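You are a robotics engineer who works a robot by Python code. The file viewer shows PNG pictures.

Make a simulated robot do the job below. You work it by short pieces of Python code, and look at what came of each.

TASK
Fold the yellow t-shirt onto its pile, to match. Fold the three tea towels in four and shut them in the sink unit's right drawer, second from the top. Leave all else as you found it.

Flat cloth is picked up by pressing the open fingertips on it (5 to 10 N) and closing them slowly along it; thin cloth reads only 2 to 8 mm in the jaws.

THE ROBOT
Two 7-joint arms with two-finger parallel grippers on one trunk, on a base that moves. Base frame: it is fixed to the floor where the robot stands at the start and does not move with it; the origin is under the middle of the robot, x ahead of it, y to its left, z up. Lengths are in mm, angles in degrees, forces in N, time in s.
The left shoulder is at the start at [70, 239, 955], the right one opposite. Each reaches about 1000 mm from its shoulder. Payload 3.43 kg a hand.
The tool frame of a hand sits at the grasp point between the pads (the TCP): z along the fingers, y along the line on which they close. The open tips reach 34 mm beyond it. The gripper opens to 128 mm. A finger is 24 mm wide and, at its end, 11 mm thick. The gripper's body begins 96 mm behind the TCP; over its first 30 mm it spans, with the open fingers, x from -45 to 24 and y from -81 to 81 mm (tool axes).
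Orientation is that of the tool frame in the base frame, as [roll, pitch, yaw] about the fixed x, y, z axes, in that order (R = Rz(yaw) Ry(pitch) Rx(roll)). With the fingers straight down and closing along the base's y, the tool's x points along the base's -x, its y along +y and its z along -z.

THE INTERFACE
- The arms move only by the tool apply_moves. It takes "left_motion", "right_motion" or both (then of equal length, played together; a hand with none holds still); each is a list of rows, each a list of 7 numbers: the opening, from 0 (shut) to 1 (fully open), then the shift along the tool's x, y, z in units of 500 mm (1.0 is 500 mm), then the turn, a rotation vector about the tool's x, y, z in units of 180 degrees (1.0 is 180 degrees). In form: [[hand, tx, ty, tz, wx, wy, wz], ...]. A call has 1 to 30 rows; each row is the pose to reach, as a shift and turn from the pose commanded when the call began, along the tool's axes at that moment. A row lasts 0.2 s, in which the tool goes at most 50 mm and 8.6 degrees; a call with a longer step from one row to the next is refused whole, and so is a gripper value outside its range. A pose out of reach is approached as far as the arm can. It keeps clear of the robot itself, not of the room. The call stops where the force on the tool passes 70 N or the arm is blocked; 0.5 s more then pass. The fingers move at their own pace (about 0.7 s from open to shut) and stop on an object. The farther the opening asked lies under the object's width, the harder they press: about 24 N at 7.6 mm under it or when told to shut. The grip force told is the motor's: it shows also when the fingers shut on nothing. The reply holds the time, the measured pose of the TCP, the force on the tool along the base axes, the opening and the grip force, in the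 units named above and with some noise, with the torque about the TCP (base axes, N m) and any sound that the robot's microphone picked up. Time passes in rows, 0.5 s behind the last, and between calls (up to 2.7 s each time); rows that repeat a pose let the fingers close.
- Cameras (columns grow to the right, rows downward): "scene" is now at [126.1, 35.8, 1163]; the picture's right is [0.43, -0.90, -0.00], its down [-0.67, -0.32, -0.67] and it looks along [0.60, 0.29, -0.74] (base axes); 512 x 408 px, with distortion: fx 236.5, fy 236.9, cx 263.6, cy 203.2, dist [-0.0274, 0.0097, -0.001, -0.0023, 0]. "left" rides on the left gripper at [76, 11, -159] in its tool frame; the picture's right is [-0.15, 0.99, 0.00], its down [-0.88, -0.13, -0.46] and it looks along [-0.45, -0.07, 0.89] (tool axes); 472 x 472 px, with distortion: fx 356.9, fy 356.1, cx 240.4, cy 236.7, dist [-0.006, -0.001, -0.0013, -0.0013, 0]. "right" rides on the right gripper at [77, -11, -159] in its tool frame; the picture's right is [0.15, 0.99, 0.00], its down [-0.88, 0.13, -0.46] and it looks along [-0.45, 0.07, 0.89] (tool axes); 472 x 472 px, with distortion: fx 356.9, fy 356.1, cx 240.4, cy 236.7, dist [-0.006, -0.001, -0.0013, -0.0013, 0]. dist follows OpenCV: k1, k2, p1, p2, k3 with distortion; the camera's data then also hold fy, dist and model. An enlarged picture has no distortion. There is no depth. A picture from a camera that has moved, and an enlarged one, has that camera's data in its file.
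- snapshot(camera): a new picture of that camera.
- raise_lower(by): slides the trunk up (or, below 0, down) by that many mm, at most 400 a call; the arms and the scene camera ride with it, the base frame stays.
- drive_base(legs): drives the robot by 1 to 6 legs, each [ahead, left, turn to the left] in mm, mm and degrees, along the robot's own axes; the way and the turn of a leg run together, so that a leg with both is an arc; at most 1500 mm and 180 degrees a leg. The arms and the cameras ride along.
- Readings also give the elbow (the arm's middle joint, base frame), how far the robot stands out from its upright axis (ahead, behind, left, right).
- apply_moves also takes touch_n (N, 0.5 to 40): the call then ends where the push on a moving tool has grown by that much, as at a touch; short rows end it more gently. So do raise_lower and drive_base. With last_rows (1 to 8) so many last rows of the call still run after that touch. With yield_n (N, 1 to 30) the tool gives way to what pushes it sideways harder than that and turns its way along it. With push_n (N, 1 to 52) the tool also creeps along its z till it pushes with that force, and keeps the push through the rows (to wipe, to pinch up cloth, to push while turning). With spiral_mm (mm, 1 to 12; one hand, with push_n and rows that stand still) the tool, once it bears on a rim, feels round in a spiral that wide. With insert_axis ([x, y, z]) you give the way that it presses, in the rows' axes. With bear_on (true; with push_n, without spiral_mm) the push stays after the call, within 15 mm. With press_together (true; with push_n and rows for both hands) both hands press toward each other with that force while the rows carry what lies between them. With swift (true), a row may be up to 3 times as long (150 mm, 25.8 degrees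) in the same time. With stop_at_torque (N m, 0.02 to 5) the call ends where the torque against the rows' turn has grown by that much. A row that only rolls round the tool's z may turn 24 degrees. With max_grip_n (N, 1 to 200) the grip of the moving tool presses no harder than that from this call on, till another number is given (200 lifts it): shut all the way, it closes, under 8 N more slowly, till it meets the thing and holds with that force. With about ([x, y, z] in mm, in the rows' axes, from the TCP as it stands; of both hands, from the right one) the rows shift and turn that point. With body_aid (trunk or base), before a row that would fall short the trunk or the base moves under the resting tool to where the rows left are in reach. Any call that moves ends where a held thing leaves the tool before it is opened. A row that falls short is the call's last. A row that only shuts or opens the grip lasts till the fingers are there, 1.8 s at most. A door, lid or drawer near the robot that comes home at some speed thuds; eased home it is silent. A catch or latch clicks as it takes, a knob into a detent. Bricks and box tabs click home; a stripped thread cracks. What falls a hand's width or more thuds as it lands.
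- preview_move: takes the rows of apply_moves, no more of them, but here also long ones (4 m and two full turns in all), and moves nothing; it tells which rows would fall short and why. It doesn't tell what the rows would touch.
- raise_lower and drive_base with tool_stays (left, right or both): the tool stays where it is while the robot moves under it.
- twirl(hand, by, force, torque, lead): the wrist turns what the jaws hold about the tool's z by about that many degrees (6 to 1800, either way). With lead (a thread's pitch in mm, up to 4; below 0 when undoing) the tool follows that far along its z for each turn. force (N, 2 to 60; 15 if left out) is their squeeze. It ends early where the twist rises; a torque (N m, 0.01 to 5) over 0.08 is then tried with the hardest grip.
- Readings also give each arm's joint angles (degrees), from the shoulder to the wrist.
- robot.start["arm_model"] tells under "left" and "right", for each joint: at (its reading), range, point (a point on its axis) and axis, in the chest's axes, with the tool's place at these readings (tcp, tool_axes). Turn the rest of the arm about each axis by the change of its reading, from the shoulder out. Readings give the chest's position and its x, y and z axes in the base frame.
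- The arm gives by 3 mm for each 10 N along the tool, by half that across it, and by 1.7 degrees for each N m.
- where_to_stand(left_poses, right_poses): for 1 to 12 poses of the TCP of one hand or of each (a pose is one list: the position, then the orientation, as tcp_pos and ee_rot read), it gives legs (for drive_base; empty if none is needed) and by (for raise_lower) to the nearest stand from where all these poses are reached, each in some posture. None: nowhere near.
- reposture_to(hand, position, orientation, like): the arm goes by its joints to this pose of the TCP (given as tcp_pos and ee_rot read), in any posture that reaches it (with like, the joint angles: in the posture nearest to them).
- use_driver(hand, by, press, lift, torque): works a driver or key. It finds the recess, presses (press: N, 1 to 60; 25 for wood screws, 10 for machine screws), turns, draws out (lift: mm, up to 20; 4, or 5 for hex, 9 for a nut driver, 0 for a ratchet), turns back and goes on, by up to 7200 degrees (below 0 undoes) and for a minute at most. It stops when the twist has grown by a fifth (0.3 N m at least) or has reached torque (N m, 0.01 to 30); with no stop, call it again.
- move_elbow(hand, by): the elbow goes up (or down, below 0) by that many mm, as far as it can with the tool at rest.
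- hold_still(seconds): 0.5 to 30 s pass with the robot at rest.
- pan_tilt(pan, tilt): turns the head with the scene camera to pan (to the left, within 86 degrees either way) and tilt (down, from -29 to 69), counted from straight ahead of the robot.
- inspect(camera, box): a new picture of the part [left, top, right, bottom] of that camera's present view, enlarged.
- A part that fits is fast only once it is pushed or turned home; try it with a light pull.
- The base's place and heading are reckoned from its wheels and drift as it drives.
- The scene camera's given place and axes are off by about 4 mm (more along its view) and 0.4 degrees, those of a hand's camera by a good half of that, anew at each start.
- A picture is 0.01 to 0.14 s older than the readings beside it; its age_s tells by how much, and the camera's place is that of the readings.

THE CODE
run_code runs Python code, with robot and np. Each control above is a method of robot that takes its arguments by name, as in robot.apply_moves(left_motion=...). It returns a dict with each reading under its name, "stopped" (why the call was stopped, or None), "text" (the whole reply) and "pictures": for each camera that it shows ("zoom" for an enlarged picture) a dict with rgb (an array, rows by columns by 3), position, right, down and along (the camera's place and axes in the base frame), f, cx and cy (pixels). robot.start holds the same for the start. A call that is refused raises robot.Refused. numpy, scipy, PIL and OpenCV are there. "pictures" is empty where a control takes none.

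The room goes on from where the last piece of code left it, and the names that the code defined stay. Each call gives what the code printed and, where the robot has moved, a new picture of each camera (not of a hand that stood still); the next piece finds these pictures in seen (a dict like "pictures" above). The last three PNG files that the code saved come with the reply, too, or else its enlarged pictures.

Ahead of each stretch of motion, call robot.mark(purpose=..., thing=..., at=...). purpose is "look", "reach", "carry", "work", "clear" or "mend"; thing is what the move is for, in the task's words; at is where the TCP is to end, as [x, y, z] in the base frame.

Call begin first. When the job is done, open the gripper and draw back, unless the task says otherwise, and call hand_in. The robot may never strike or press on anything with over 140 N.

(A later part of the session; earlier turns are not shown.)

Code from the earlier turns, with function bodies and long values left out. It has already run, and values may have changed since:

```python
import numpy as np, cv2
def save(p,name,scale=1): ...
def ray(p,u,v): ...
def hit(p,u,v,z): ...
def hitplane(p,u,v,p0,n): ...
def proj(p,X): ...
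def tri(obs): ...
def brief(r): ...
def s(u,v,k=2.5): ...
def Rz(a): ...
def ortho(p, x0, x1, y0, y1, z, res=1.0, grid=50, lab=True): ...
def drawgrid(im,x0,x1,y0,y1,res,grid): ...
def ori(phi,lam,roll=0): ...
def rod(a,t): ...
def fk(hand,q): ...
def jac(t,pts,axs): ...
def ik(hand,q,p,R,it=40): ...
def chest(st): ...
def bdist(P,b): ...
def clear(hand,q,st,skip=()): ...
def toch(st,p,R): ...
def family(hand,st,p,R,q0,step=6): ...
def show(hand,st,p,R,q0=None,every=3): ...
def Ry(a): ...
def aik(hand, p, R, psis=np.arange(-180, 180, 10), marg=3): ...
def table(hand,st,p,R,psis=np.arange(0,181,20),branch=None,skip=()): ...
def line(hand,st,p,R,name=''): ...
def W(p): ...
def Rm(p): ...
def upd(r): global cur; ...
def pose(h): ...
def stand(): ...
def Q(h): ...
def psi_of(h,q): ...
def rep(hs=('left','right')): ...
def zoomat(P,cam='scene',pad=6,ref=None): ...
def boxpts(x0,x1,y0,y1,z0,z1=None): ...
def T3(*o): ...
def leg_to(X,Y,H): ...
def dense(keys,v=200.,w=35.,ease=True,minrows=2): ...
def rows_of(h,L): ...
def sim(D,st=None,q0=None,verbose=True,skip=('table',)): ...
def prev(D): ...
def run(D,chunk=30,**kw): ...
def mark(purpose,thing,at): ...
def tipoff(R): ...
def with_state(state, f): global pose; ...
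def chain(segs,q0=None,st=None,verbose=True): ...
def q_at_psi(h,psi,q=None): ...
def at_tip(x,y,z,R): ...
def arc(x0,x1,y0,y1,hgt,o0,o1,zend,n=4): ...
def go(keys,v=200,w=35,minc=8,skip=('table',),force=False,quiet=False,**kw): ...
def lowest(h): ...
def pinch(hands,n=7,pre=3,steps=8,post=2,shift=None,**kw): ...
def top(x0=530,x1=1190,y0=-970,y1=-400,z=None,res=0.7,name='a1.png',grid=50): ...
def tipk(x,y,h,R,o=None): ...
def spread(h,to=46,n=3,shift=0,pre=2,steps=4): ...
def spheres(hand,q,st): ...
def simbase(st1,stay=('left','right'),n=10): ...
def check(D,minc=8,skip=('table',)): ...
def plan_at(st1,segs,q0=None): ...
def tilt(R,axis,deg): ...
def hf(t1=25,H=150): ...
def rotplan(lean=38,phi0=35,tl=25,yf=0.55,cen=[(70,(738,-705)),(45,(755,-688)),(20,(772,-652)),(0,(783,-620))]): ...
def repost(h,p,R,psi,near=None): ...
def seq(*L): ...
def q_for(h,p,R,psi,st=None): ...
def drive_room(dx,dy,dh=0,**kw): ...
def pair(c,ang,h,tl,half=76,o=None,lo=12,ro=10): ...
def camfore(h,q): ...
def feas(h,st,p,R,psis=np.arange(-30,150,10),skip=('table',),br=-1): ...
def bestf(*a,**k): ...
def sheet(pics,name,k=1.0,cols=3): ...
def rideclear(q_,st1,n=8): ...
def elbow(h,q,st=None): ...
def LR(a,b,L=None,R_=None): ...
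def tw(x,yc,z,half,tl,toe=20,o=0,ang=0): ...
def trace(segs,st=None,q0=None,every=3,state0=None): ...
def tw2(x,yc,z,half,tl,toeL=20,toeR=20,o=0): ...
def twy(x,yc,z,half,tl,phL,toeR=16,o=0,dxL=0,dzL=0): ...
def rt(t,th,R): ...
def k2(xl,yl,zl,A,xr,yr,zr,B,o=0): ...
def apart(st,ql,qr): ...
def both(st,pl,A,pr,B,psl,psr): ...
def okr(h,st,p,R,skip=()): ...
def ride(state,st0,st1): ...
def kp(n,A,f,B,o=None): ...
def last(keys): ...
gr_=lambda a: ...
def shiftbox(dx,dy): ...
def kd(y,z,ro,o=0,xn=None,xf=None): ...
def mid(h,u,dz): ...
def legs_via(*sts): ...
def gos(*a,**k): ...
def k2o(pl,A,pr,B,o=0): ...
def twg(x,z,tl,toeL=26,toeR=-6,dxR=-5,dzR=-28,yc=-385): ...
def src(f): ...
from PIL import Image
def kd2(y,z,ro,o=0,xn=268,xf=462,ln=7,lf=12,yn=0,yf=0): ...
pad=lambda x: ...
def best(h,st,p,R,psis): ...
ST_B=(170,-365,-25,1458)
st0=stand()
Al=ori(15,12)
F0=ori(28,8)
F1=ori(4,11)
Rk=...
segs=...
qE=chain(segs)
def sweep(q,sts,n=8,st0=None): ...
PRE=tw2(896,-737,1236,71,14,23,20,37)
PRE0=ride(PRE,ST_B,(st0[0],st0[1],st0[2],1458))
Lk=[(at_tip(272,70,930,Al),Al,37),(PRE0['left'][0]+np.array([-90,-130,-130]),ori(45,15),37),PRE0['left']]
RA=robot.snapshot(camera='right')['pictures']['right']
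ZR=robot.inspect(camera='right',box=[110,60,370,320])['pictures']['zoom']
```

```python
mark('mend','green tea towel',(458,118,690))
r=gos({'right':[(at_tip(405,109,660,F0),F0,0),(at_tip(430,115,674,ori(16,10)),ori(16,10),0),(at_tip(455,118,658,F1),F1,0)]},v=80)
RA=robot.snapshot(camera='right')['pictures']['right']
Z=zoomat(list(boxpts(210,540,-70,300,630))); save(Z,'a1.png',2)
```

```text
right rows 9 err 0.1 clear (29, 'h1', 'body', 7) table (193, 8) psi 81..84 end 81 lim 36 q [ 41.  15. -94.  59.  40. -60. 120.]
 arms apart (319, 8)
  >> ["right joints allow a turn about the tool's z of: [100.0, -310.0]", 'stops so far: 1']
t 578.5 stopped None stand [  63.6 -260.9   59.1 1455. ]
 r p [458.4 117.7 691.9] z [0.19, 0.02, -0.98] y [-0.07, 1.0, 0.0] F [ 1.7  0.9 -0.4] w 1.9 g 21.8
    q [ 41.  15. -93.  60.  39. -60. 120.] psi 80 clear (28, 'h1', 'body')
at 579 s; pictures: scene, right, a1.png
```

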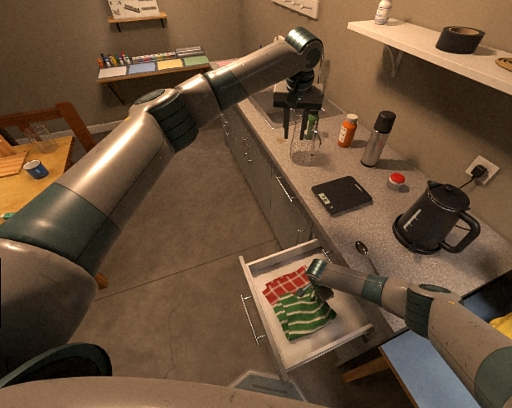

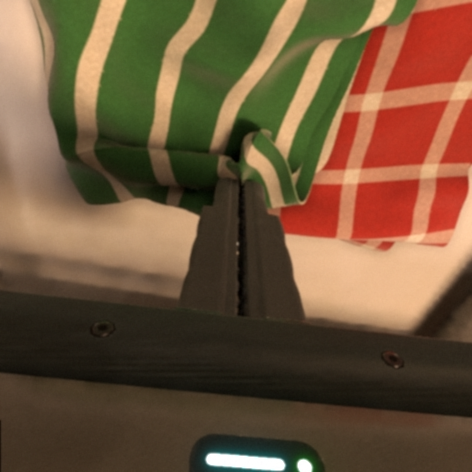

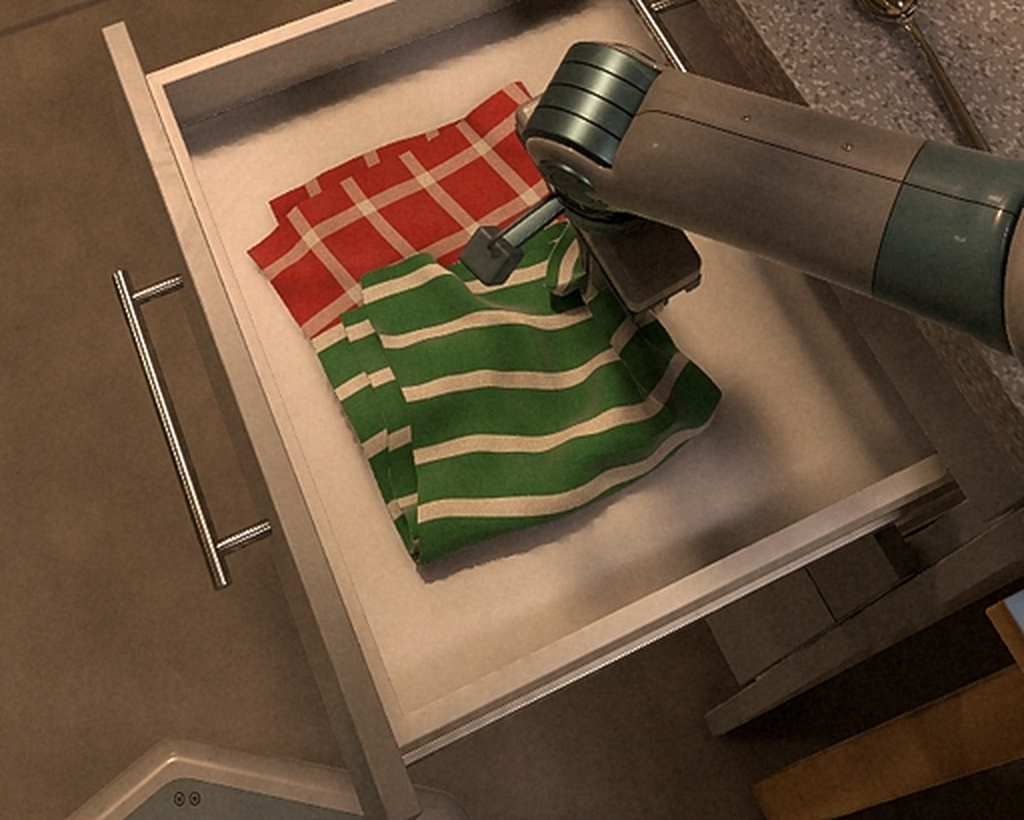

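```python
ZR=robot.inspect(camera='right',box=[40,0,360,320])['pictures']['zoom']; save(ZR,'a1.png',2)
Z=top(210,540,-70,300,z=645,res=0.45,name='a2.png',grid=20)
```

```text
at 579 s; pictures: a1.png, a2.png
```

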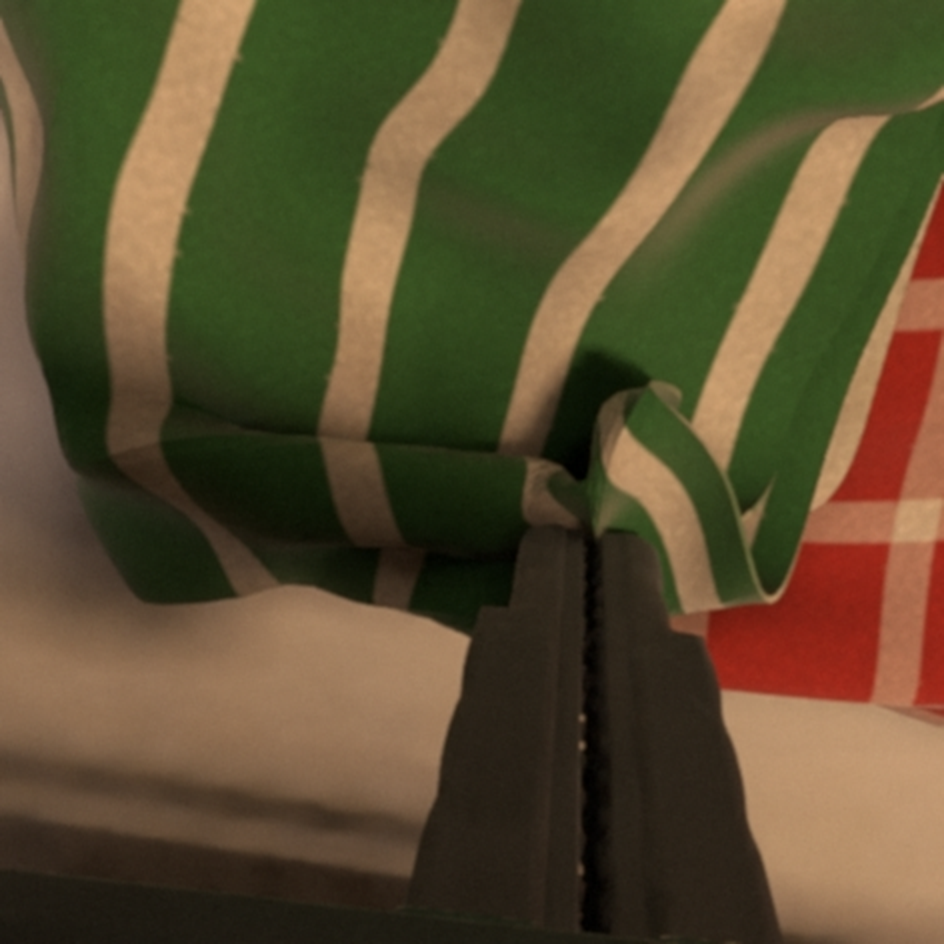

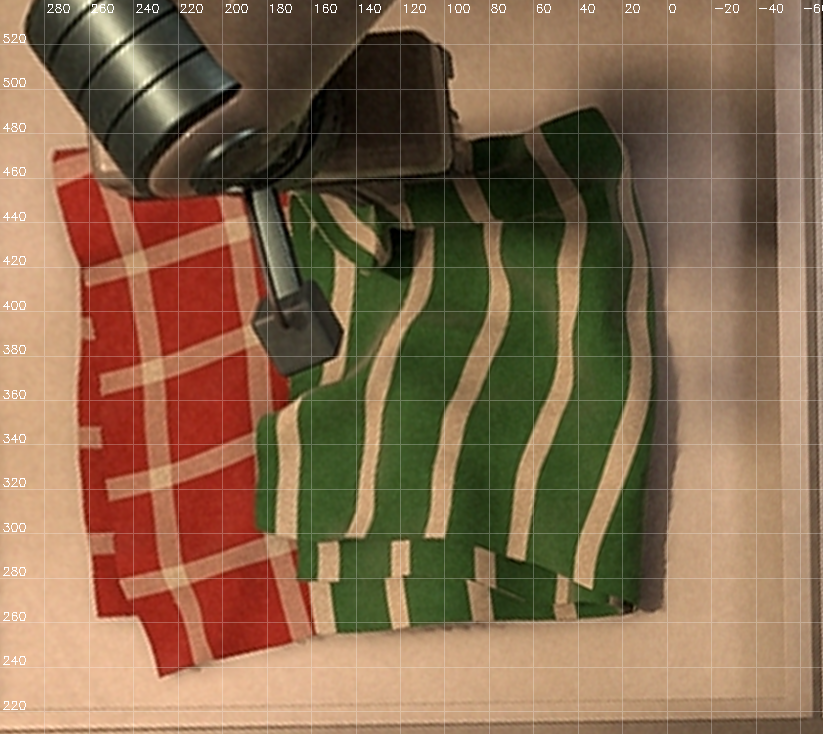

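```python
for ln in (14,17,20):
  for yaw in (0,10):
    G=ori(yaw,ln); print(ln,yaw)
    chain([{'left':[(at_tip(290,200,900,ori(15,ln)),ori(15,ln),37),(at_tip(295,132,720,G),G,37),(at_tip(305,130,630,G),G,37),(at_tip(272,118,650,G),G,0)]}])
```

```text
14 0
left rows 22 err 0.1 clear (46, 'dpanel', 'body', 19) table (282, 18) psi 73..79 end 78 lim 21 q [  38.   15. -101.   71.   36.  -44.   21.]
 arms apart (10, 18)
14 10
left rows 22 err 0.1 clear (42, 'dpanel', 'body', 19) table (276, 18) psi 73..78 end 74 lim 21 q [ 35.  15. -98.  72.  31. -47.  32.]
 arms apart (2, 17)
17 0
left rows 22 err 0.1 clear (41, 'dpanel', 'body', 19) table (288, 18) psi 73..79 end 79 lim 21 q [  37.   17. -101.   73.   33.  -41.   23.]
 arms apart (19, 17)
17 10
left rows 22 err 0.1 clear (37, 'dpanel', 'body', 19) table (280, 18) psi 73..78 end 74 lim 21 q [ 34.  17. -98.  74.  27. -44.  34.]
 arms apart (10, 17)
20 0
left rows 22 err 0.1 clear (35, 'dpanel', 'body', 19) table (294, 18) psi 73..80 end 79 lim 21 q [  36.   18. -101.   73.   30.  -37.   25.]
 arms apart (27, 17)
20 10
left rows 22 err 0.1 clear (32, 'dpanel', 'body', 19) table (285, 18) psi 73..78 end 74 lim 21 q [ 33.  18. -97.  75.  24. -41.  36.]
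 arms apart (18, 17)
at 579 s; pictures: none, as the robot has not moved
```

```python
G=ori(-2,15)
mark('mend','green tea towel',(300,130,725))
r=gos({'left':[(at_tip(300,220,930,ori(15,15)),ori(15,15),37),(at_tip(292,140,760,G),G,37),(at_tip(297,130,690,G),G,37)]},v=240,w=40)
LA=robot.snapshot(camera='left')['pictures']['left']
save(ortho(LA,220,400,0,220,650,0.25,20),'a1.png')
Z=zoomat(list(boxpts(210,540,-70,300,630))); save(Z,'a2.png',2)
```

```text
left rows 17 err 0.1 clear (95, 'dpanel', 'body', 16) table (295, 16) psi 73..79 end 78 lim 21 q [ 41.  16. -99.  76.  39. -47.  19.]
 arms apart (17, 16)
  >> ["left joints allow a turn about the tool's z of: [240.0, -210.0]", 'stops so far: 1']
t 582.7 stopped None stand [  62.6 -261.9   59.1 1455.1]
 l p [296.7 130.3 725. ] z [0.26, -0.01, -0.97] y [0.04, 1.0, -0.0] F [-0.2  0.   0.7] w 37.4 g 0.1
    q [ 41.  16. -99.  76.  39. -48.  18.] psi 77 clear (97, 'dpanel', 'body')
at 583 s; pictures: scene, left, a1.png, a2.png
```

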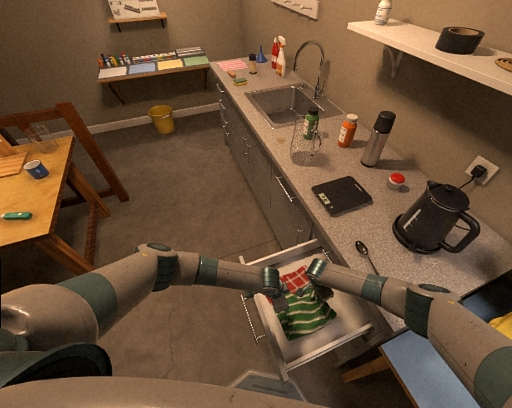

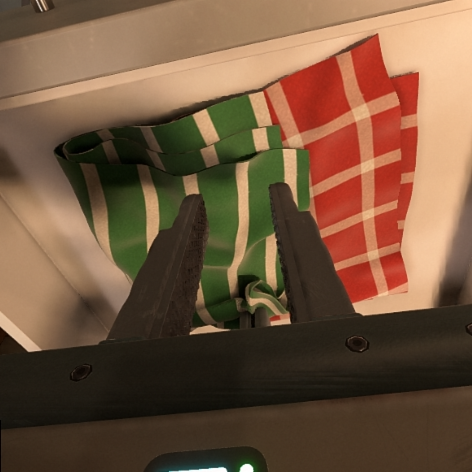

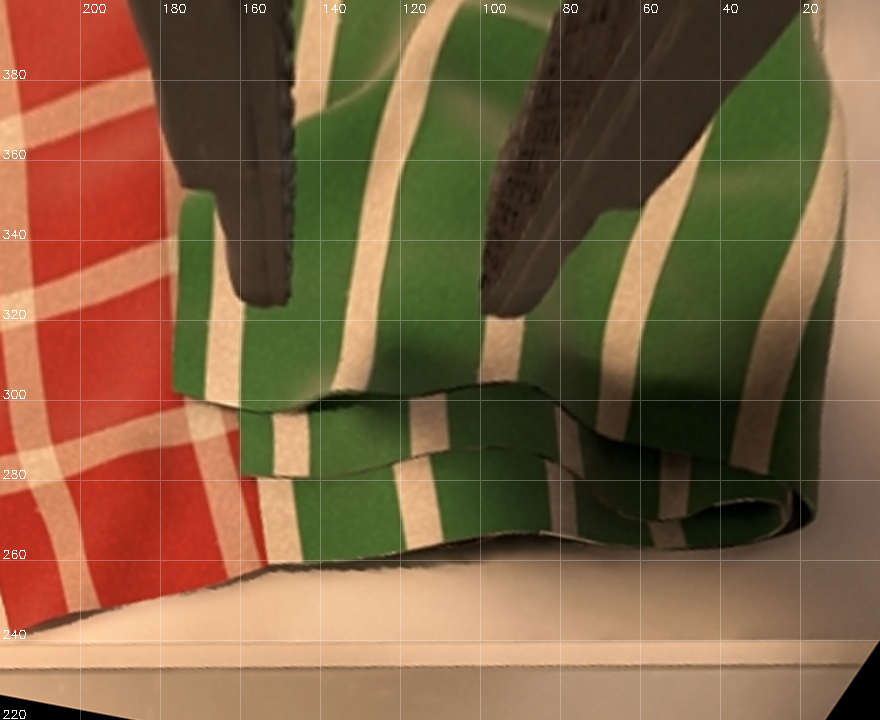

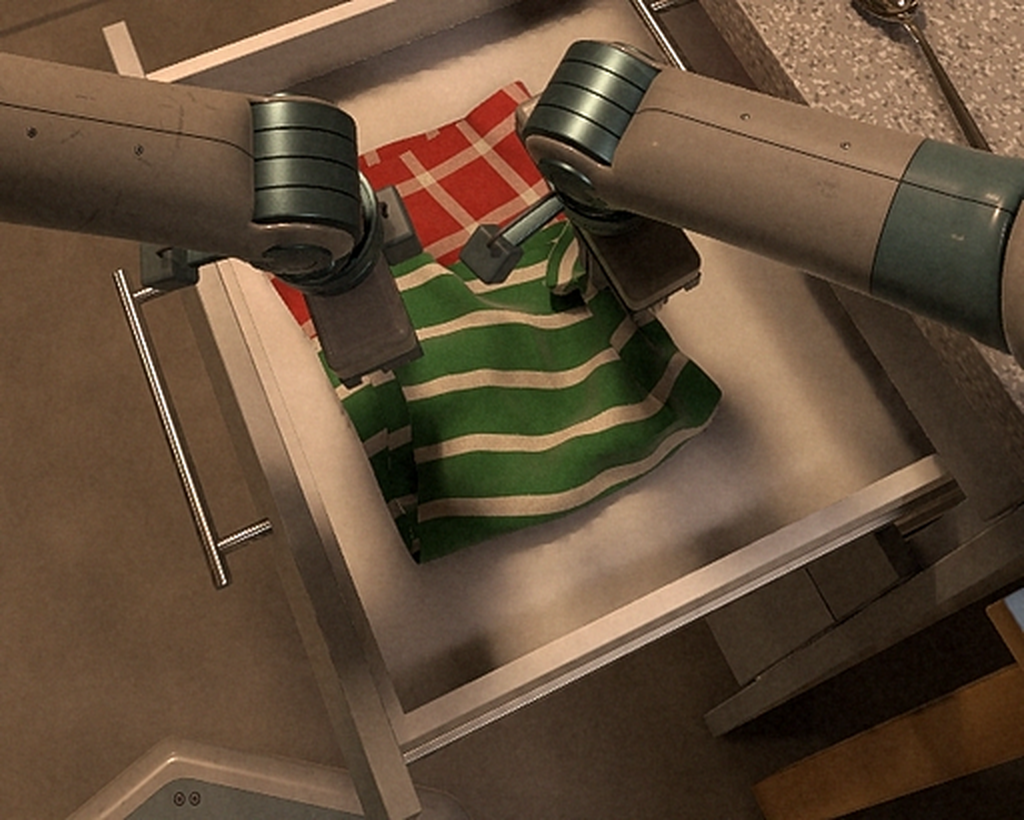

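```python
r=go({'left':[(at_tip(303,129,662,G),G,37),(at_tip(308,129,636,G),G,37)]},v=80,quiet=True,minc=3)
r=pinch(('left',),n=5,pre=2,steps=5,post=0)
ZL=robot.inspect(camera='left',box=[110,60,370,320])['pictures']['zoom']; save(ZL,'a1.png')
```

```text
>> ["left joints allow a turn about the tool's z of: [230.0, -210.0]", 'stops so far: 1']
['stops so far: 1']
t 587.0 stopped None stand [  62.8 -262.2   59.1 1454.3]
 l p [310.2 129.4 664.6] z [0.26, -0.01, -0.97] y [0.03, 1.0, 0.0] F [-0.  -0.2  0.6] w 0.0 g 11.5
    q [  38.    9. -100.   60.   42.  -38.   13.] psi 77 clear (53, 'dpanel', 'cam')
[array([309.5, 129.6, 629.2])]
at 587 s; pictures: scene, left, a1.png
```

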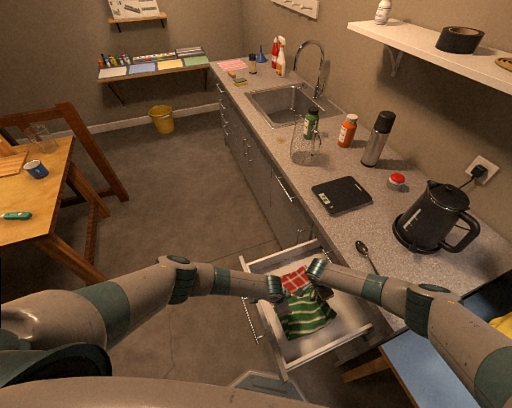

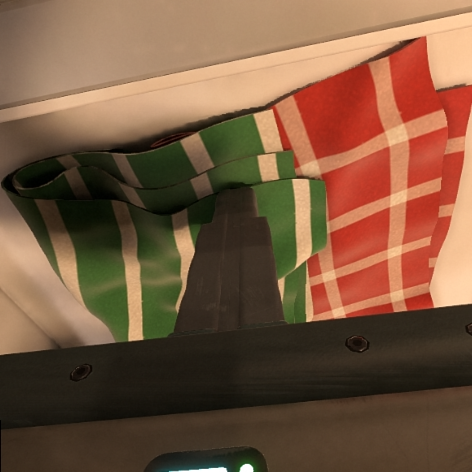

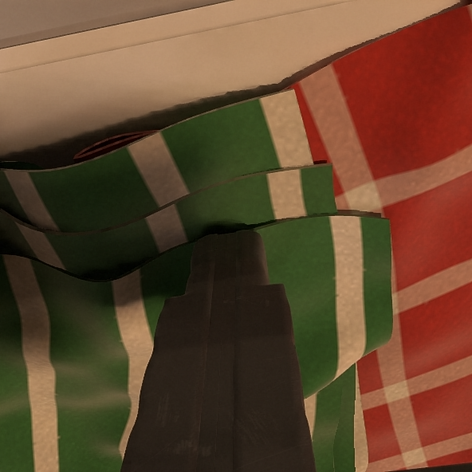

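```python
G2=ori(-2,16)
r=go({'left':[(at_tip(309,129,646,G2),G2,20),(at_tip(313,129,646,G2),G2,38),(at_tip(317,129,631,G2),G2,38)]},v=80,quiet=True,minc=0)
r=go({'left':[(at_tip(318,129,617,G2),G2,38)]},v=40,quiet=True,minc=0,touch_n=3); rep(('left',)); print(lowest('left'))
r=pinch(('left',),n=5.5,pre=3,steps=5,post=0)
ZL=robot.inspect(camera='left',box=[110,60,370,320])['pictures']['zoom']; save(ZL,'a1.png')
```

```text
>> ["left joints allow a turn about the tool's z of: [220.0, -210.0]", 'stops so far: 1']
  >> ["left joints allow a turn about the tool's z of: [220.0, -210.0]", 'stops so far: 1', "stopped in row 4 (left hand): the force on the tool changed by as much as was asked; the commanded pose now lies on the row's line, as far along as the tool got"]
STOPPED stopped in row 4 (left hand): the force on the tool changed by as much as was asked; the commanded pose now lies on the row's line, as far along as the tool got
t 590.0 stopped stopped in row 4 (left hand): the force on the tool changed by as much as was asked; the commanded pose now lies on the row's line, as far along as the tool got stand [  62.9 -261.9   59.1 1454.2]
 l p [318.2 129.  660.3] z [0.28, -0.01, -0.96] y [0.03, 1.0, 0.0] F [-0.  -0.7  1.9] w 38.2 g 0.2
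    q [  37.    8. -100.   58.   42.  -37.   11.] psi 76 clear (45, 'dpanel', 'cam')
[318.1 129.  624.9]
['stops so far: 1']
t 592.9 stopped None stand [  62.6 -262.6   59.1 1454.4]
 l p [318.7 129.5 658.5] z [0.28, -0.01, -0.96] y [0.03, 1.0, -0.0] F [ 0.1 -0.4  6.1] w 2.1 g 15.7
    q [ 37.   8. -99.  57.  43. -36.  10.] psi 76 clear (44, 'dpanel', 'cam')
[array([318.6, 129.5, 623.1])]
at 593 s; pictures: scene, left, a1.png
```

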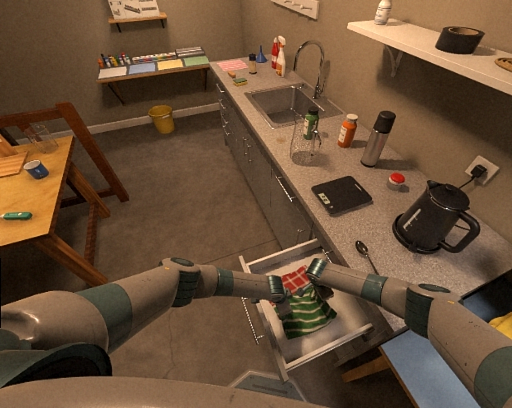

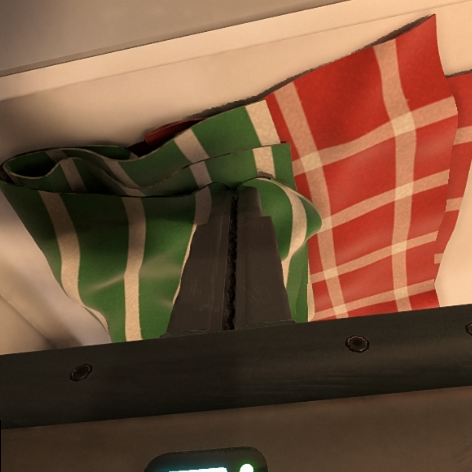

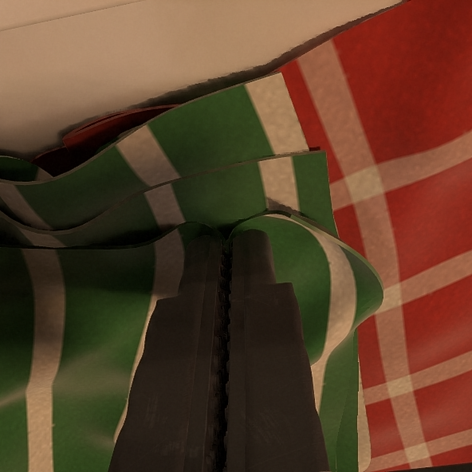

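```python
mark('mend','green tea towel',(275,120,690))
G3=ori(-2,12)
r=gos({'left':[(at_tip(314,128,652,G2),G2,0),(at_tip(292,124,664,G2),G2,0),(at_tip(270,119,655,G3),G3,0)]},v=70,minc=0)
Z=zoomat(list(boxpts(210,540,-70,300,630))); save(Z,'a1.png',2)
RA=robot.snapshot(camera='right')['pictures']['right']; save(RA,'a2.png',2)
```

```text
left rows 9 err 0.1 clear (43, 'dpanel', 'cam', 0) table (274, 1) psi 76..77 end 77 lim 31 q [  38.   15. -100.   72.   38.  -46.   17.]
 arms apart (3, 2)
  >> ["left joints allow a turn about the tool's z of: [230.0, -210.0]", 'stops so far: 1']
t 595.9 stopped None stand [  62.6 -262.    59.1 1454.3]
 l p [273.4 119.  689. ] z [0.21, -0.01, -0.98] y [0.03, 1.0, 0.0] F [ 0.1 -0.4  0.7] w 2.1 g 15.6
    q [ 38.  15. -99.  72.  38. -47.  17.] psi 76 clear (60, 'dpanel', 'body')
at 596 s; pictures: scene, left, a1.png, a2.png
```

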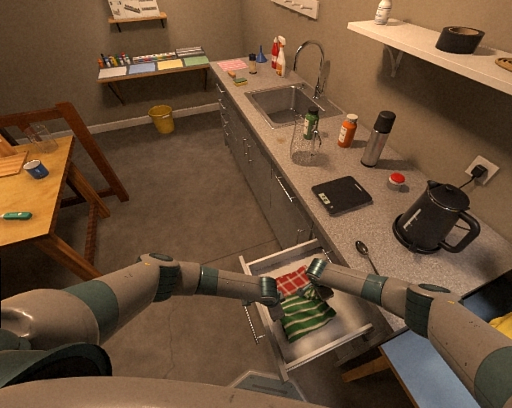

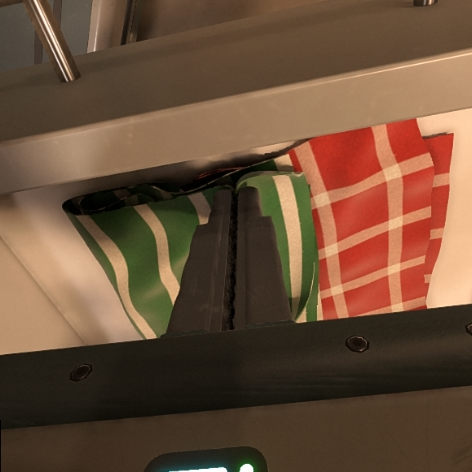

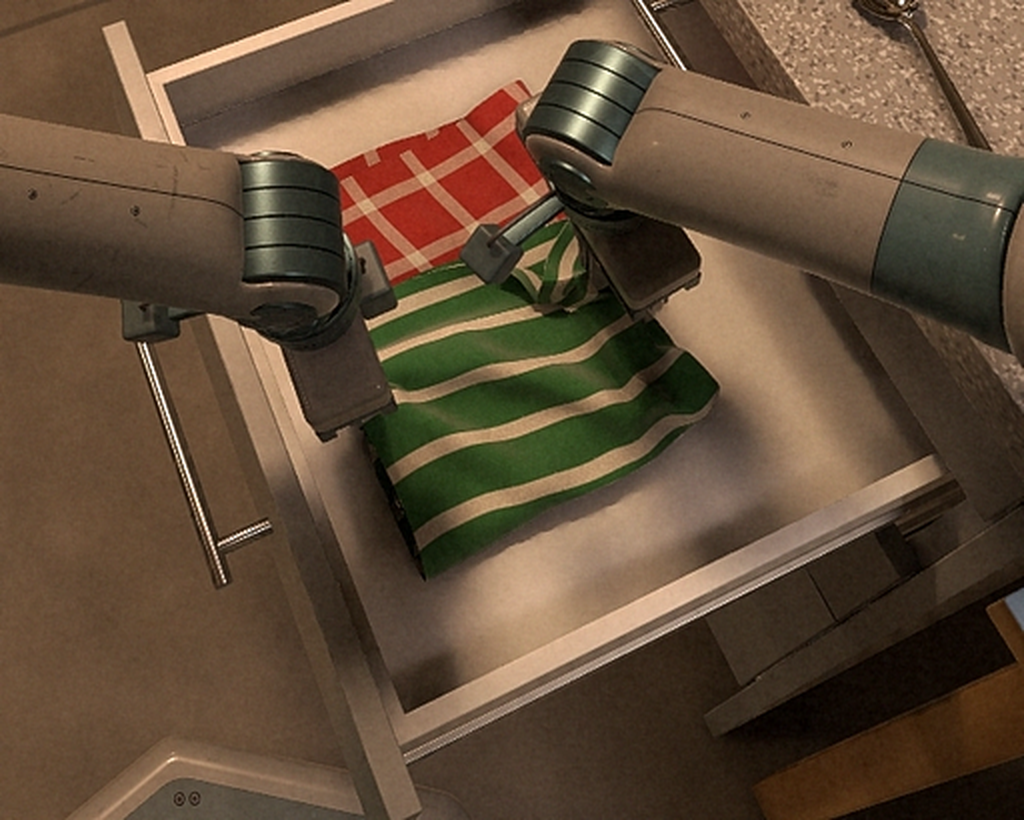

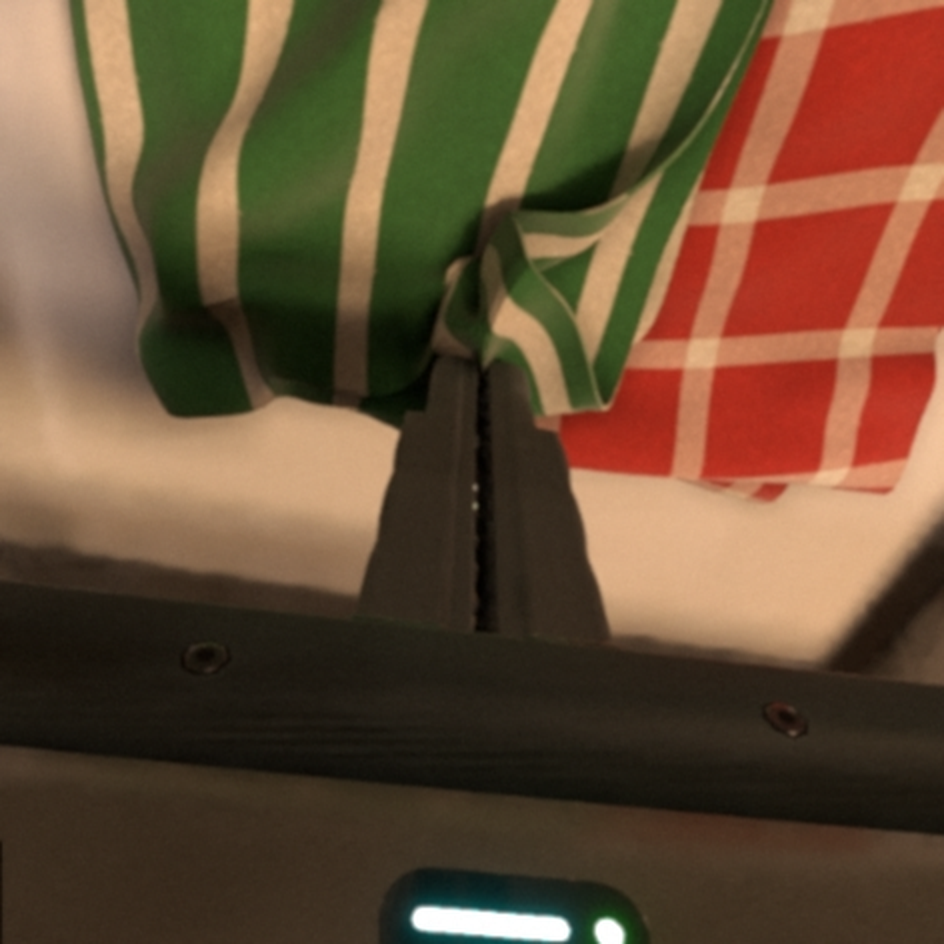

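```python
mark('clear','green tea towel',(275,130,800))
def kk(yl,zl,yr,zr,o,xl=270,xr=457): return {'left':(at_tip(xl,yl,zl,G3),G3,o),'right':(at_tip(xr,yr,zr,F1),F1,o)}
r=gos(seq(kk(119,636,119,638,0),kk(126,632,130,633,30),kk(132,634,140,635,48),kk(134,690,142,690,48,xr=452),kk(140,770,142,770,44,xr=452)),v=110,minc=0)
Z=zoomat(list(boxpts(210,540,-70,300,630))); save(Z,'a1.png',2)
RA=robot.snapshot(camera='right')['pictures']['right']; LA=robot.snapshot(camera='left')['pictures']['left']
im=np.hstack([LA['rgb'],RA['rgb']]); Image.fromarray(im).resize((1888,944),Image.LANCZOS).save('a2.png')
```

```text
left rows 12 err 0.1 clear (36, 'dpanel', 'body', 2) table (293, 1) psi 76..78 end 78 lim 36 q [ 45.  22. -97.  93.  41. -60.  21.]
right rows 12 err 0.0 clear (27, 'h1', 'body', 1) table (191, 1) psi 79..80 end 79 lim 32 q [ 48.  21. -91.  79.  43. -74. 124.]
 arms apart (28, 8)
  >> ["left joints allow a turn about the tool's z of: [240.0, -210.0]", "right joints allow a turn about the tool's z of: [100.0, -320.0]", 'stops so far: 1']
t 598.9 stopped None stand [  62.7 -261.5   59.1 1454. ]
 l p [272.6 140.3 804.8] z [0.21, -0.01, -0.98] y [0.03, 1.0, -0.0] F [ 0.3 -0.6 -0.1] w 45.1 g 0.0
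    q [ 46.  22. -98.  93.  41. -60.  22.] psi 79 clear (174, 'dpanel', 'body')
 r p [455.5 142.  805.4] z [0.19, 0.02, -0.98] y [-0.07, 1.0, 0.0] F [ 1.4  0.8 -0.8] w 44.7 g 0.0
    q [ 48.  21. -91.  80.  42. -75. 125.] psi 79 clear (43, 'counter', 'body')
at 599 s; pictures: scene, right, left, a1.png, a2.png
```

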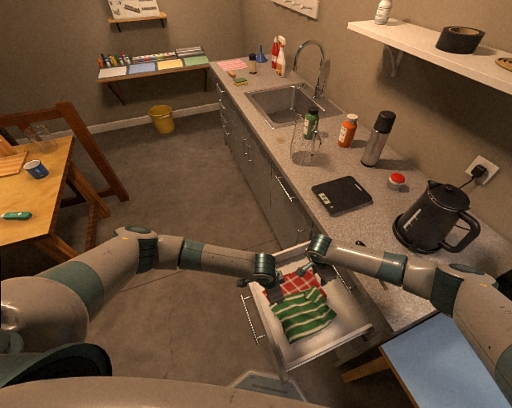

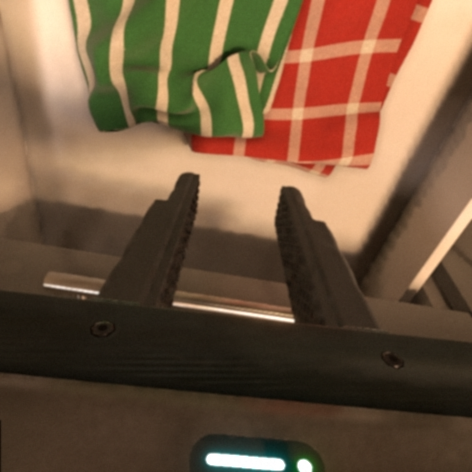

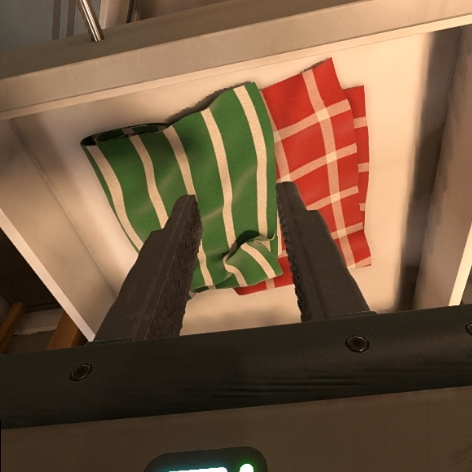

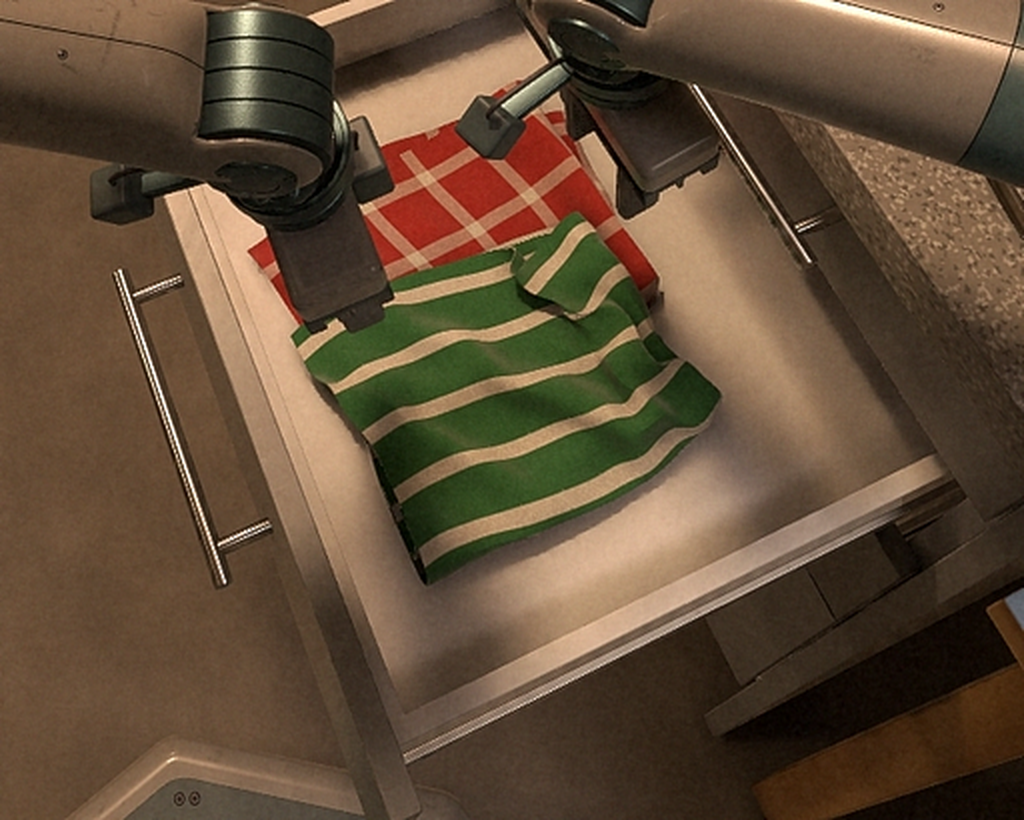

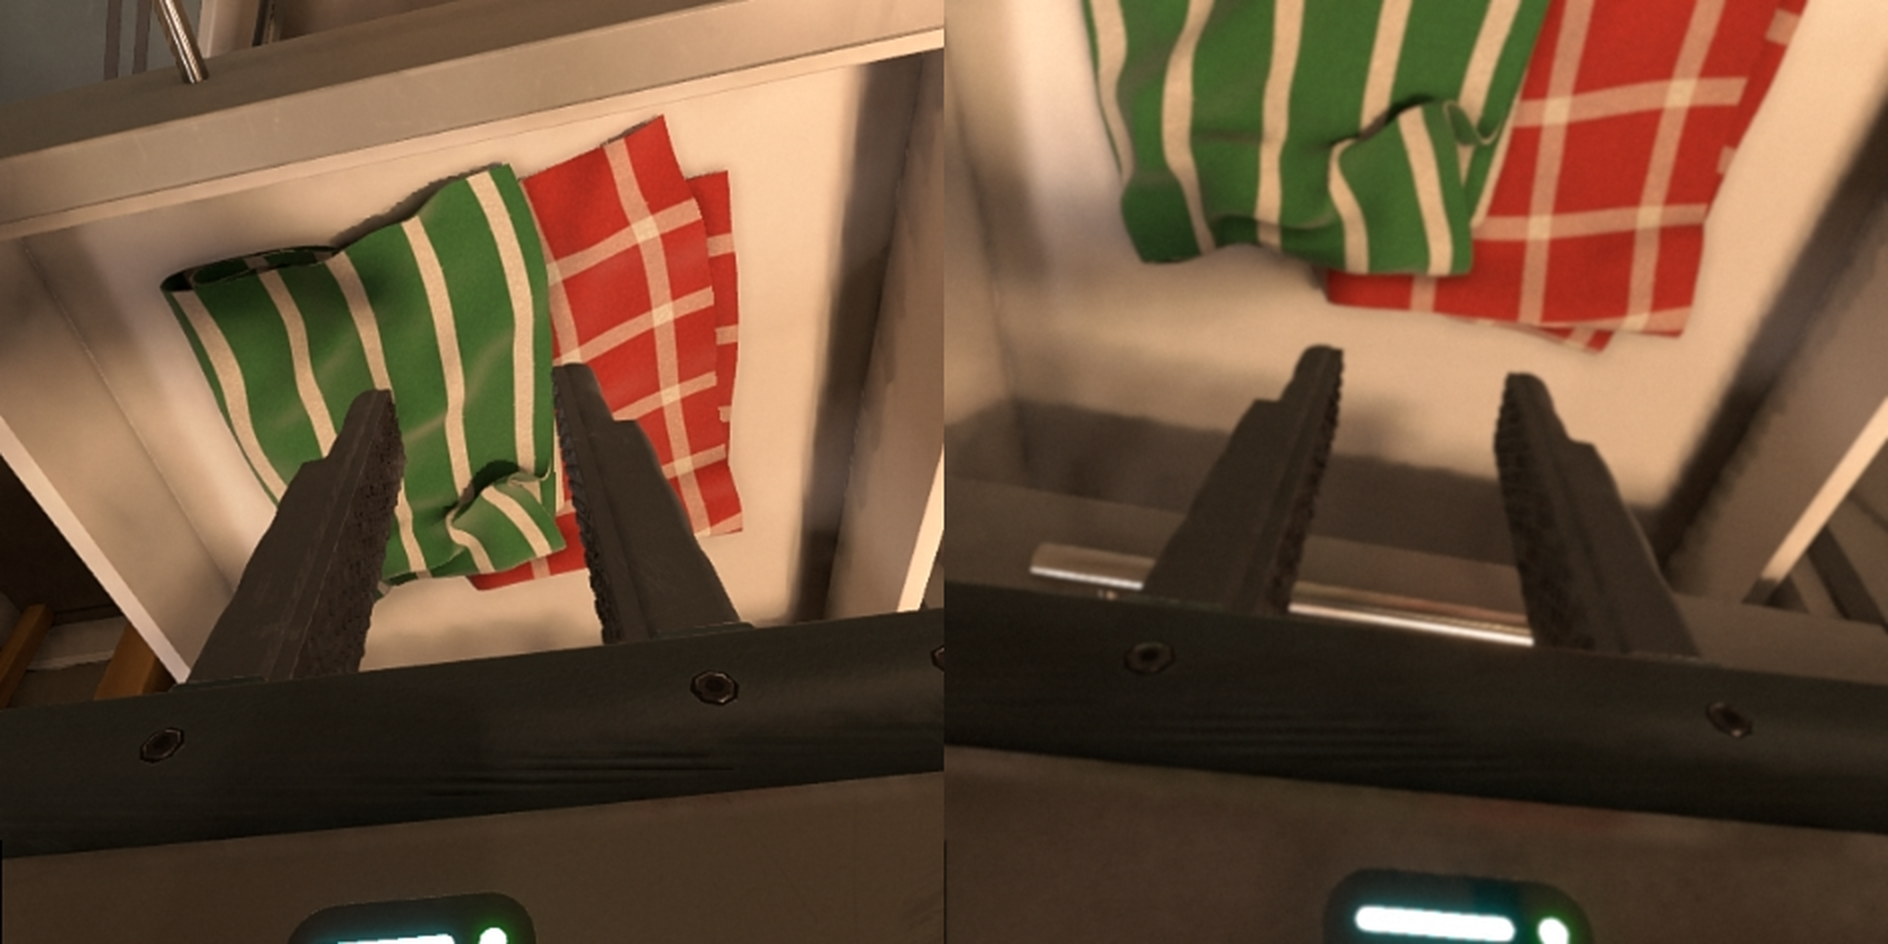

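```python
st0=stand()
PRE0=ride(PRE,ST_B,(st0[0],st0[1],st0[2],1458))
Lk=[(at_tip(272,170,900,ori(5,12)),ori(5,12),37),(PRE0['left'][0]+np.array([-95,-100,-140]),ori(38,14),37),PRE0['left']]
Rk=[(at_tip(458,150,920,ori(12,11)),ori(12,11),37),(PRE0['right'][0]+np.array([-65,-125,-140]),ori(60,14),37),PRE0['right']]
qE=chain([{'left':Lk,'right':Rk}])
shiftbox(0,0)
sweep(qE,[(10,-275,12,1458),(162,-365,-25,1458)],n=6)
shiftbox(-15,13)
```

```text
left rows 20 err 0.1 clear (178, 'dpanel', 'body', 0) table (343, 0) psi 73..79 end 73 lim 21 q [ 86.   8. -72.  60.  66. -94.  51.]
right rows 20 err 0.1 clear (44, 'counter', 'body', 0) table (258, 0) psi 79..84 end 80 lim 26 q [ 91.   7. -80.  36.  86. -83. -17.]
 arms apart (5, 19)
[  54. -264.   51. 1455.] [(334, 'kettle', 'body'), (213, 'wshelf', 'body')] drawer 215
[  45. -266.   43. 1455.] [(267, 'kettle', 'body'), (149, 'wshelf', 'body')] drawer 223
[  36. -268.   36. 1456.] [(226, 'kettle', 'body'), (95, 'wshelf', 'body')] drawer 231
[  28. -271.   28. 1457.] [(194, 'wshelf', 'body'), (55, 'wshelf', 'body')] drawer 239
[  19. -273.   20. 1457.] [(162, 'wshelf', 'body'), (32, 'wshelf', 'body')] drawer 247
[  10. -275.   12. 1458.] [(146, 'wshelf', 'body'), (108, 'wshelf', 'body')] drawer 255
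[  35. -290.    6. 1458.] [(124, 'wshelf', 'body'), (171, 'wshelf', 'body')] drawer 247
[  61. -305.   -0. 1458.] [(136, 'wshelf', 'body'), (182, 'shelf', 'body')] drawer 241
[  86. -320.   -6. 1458.] [(184, 'shelf', 'body'), (182, 'shelf', 'body')] drawer 240
[ 111. -335.  -13. 1458.] [(182, 'shelf', 'body'), (160, 'wallR', 'elbow')] drawer 242
[ 137. -350.  -19. 1458.] [(182, 'shelf', 'body'), (101, 'wallR', 'elbow')] drawer 247
[ 162. -365.  -25. 1458.] [(182, 'shelf', 'body'), (47, 'wallR', 'elbow')] drawer 256
at 599 s; pictures: none, as the robot has not moved
```

```python
mark('reach','blue tea towel',(896,-737,1270))
r=gos({'left':Lk,'right':Rk},v=240,w=40,minc=0)
r=upd(robot.pan_tilt(pan=-8,tilt=40))
shiftbox(0,0)
r=upd(robot.drive_base(legs=[leg_to(-25,-282,8)])); rep()
Z=zoomat(list(boxpts(860,1170,-880,-600,1161))); save(Z,'a1.png',2)
Z=top(850,1180,-880,-590,z=1164,res=0.35,name='a2.png',grid=20)
```

```text
left rows 18 err 0.1 clear (179, 'dpanel', 'body', 0) table (344, 0) psi 73..79 end 73 lim 21 q [ 85.   8. -72.  60.  66. -94.  51.]
right rows 18 err 0.1 clear (45, 'counter', 'body', 0) table (259, 0) psi 79..84 end 81 lim 26 q [ 91.   7. -80.  36.  86. -83. -17.]
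 arms apart (5, 17)
  >> ["left joints allow a turn about the tool's z of: [220.0, -160.0]", "right joints allow a turn about the tool's z of: [190.0, -150.0]", 'stops so far: 1']
t 603.7 stopped None stand [  64.1 -259.5   59.1 1455.2]
 l p [ 437.5  429.  1272. ] z [0.11, 0.22, -0.97] y [-0.88, 0.48, 0.01] F [-0.3 -0.4  0.1] w 39.1 g 0.1
    q [ 85.   8. -71.  63.  65. -95.  52.] psi 72 clear (399, 'kettle', 'body')
 r p [ 578.7  418.  1270.2] z [-0.06, 0.23, -0.97] y [-0.97, -0.24, 0.0] F [ 0.5  0.9 -0.9] w 37.8 g 0.1
    q [ 90.   8. -78.  38.  84. -84. -16.] psi 78 clear (272, 'wshelf', 'body')
t 607.8 stopped None stand [ -18.2 -281.6    6.7 1455.2]
 l p [ 755.4 -158.  1271.6] z [0.24, 0.04, -0.97] y [-0.15, 0.99, 0.01] F [-0.6  0.2  0.4] w 39.1 g 0.2
    q [ 85.   8. -71.  63.  65. -95.  52.] psi 72 clear (186, 'wshelf', 'body')
 r p [ 832.1 -276.2 1270.1] z [0.15, 0.19, -0.97] y [-0.78, 0.62, 0.0] F [ 1.4 -0.6 -0.4] w 37.8 g 0.0
    q [ 90.   8. -78.  38.  84. -84. -16.] psi 78 clear (186, 'shelf', 'body')
at 608 s; pictures: scene, right, left, a1.png, a2.png
```

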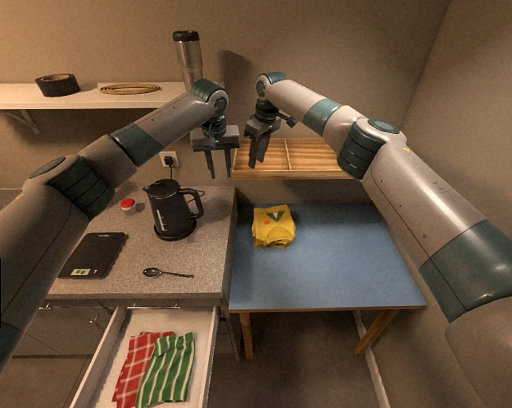

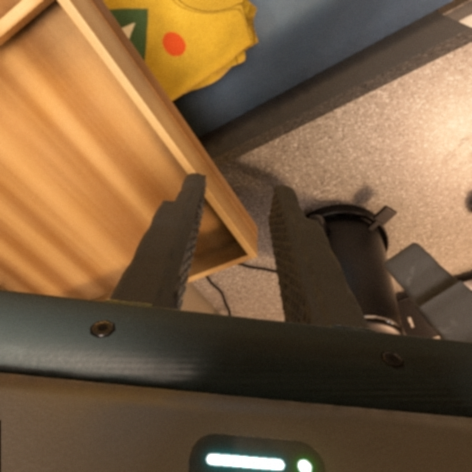

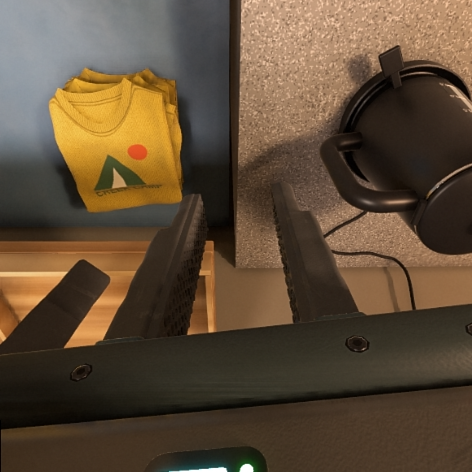

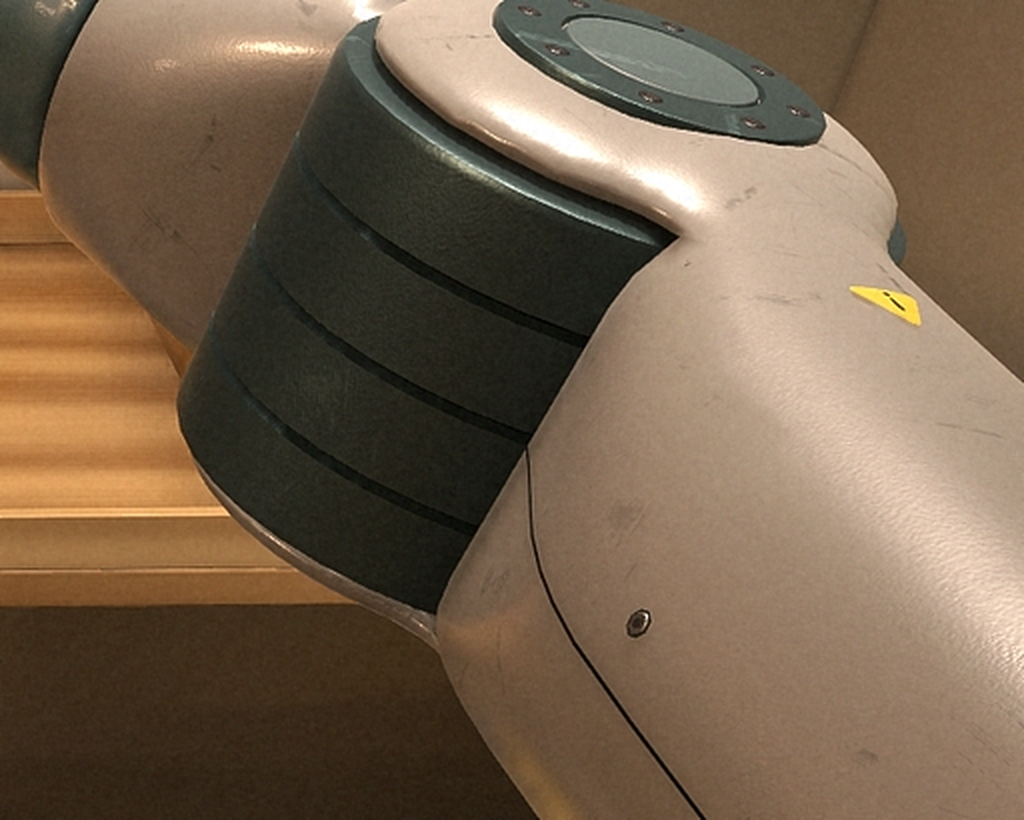

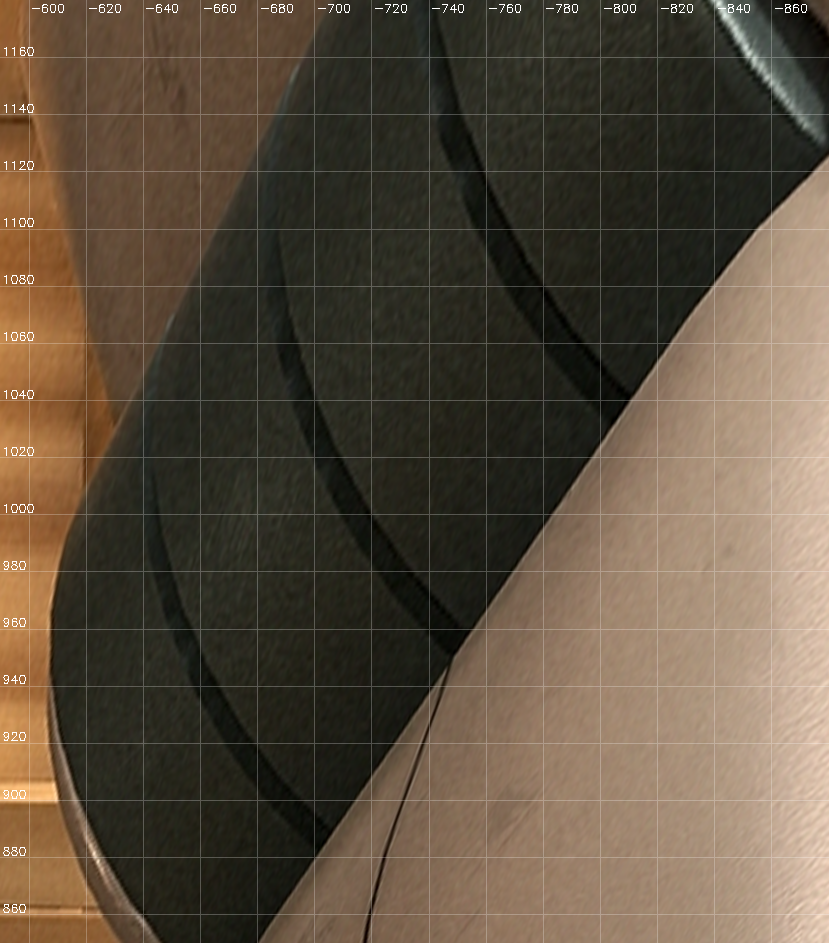

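```python
Z=top(480,700,-980,-100,z=780,res=0.8,name='a1.png',grid=50)
Z=top(840,1000,-640,-140,z=1180,res=0.5,name='a2.png',grid=20)
print(leg_to(160,-365,-25))
```

```text
[201.3, -51.8, -31.8]
at 608 s; pictures: a1.png, a2.png
```

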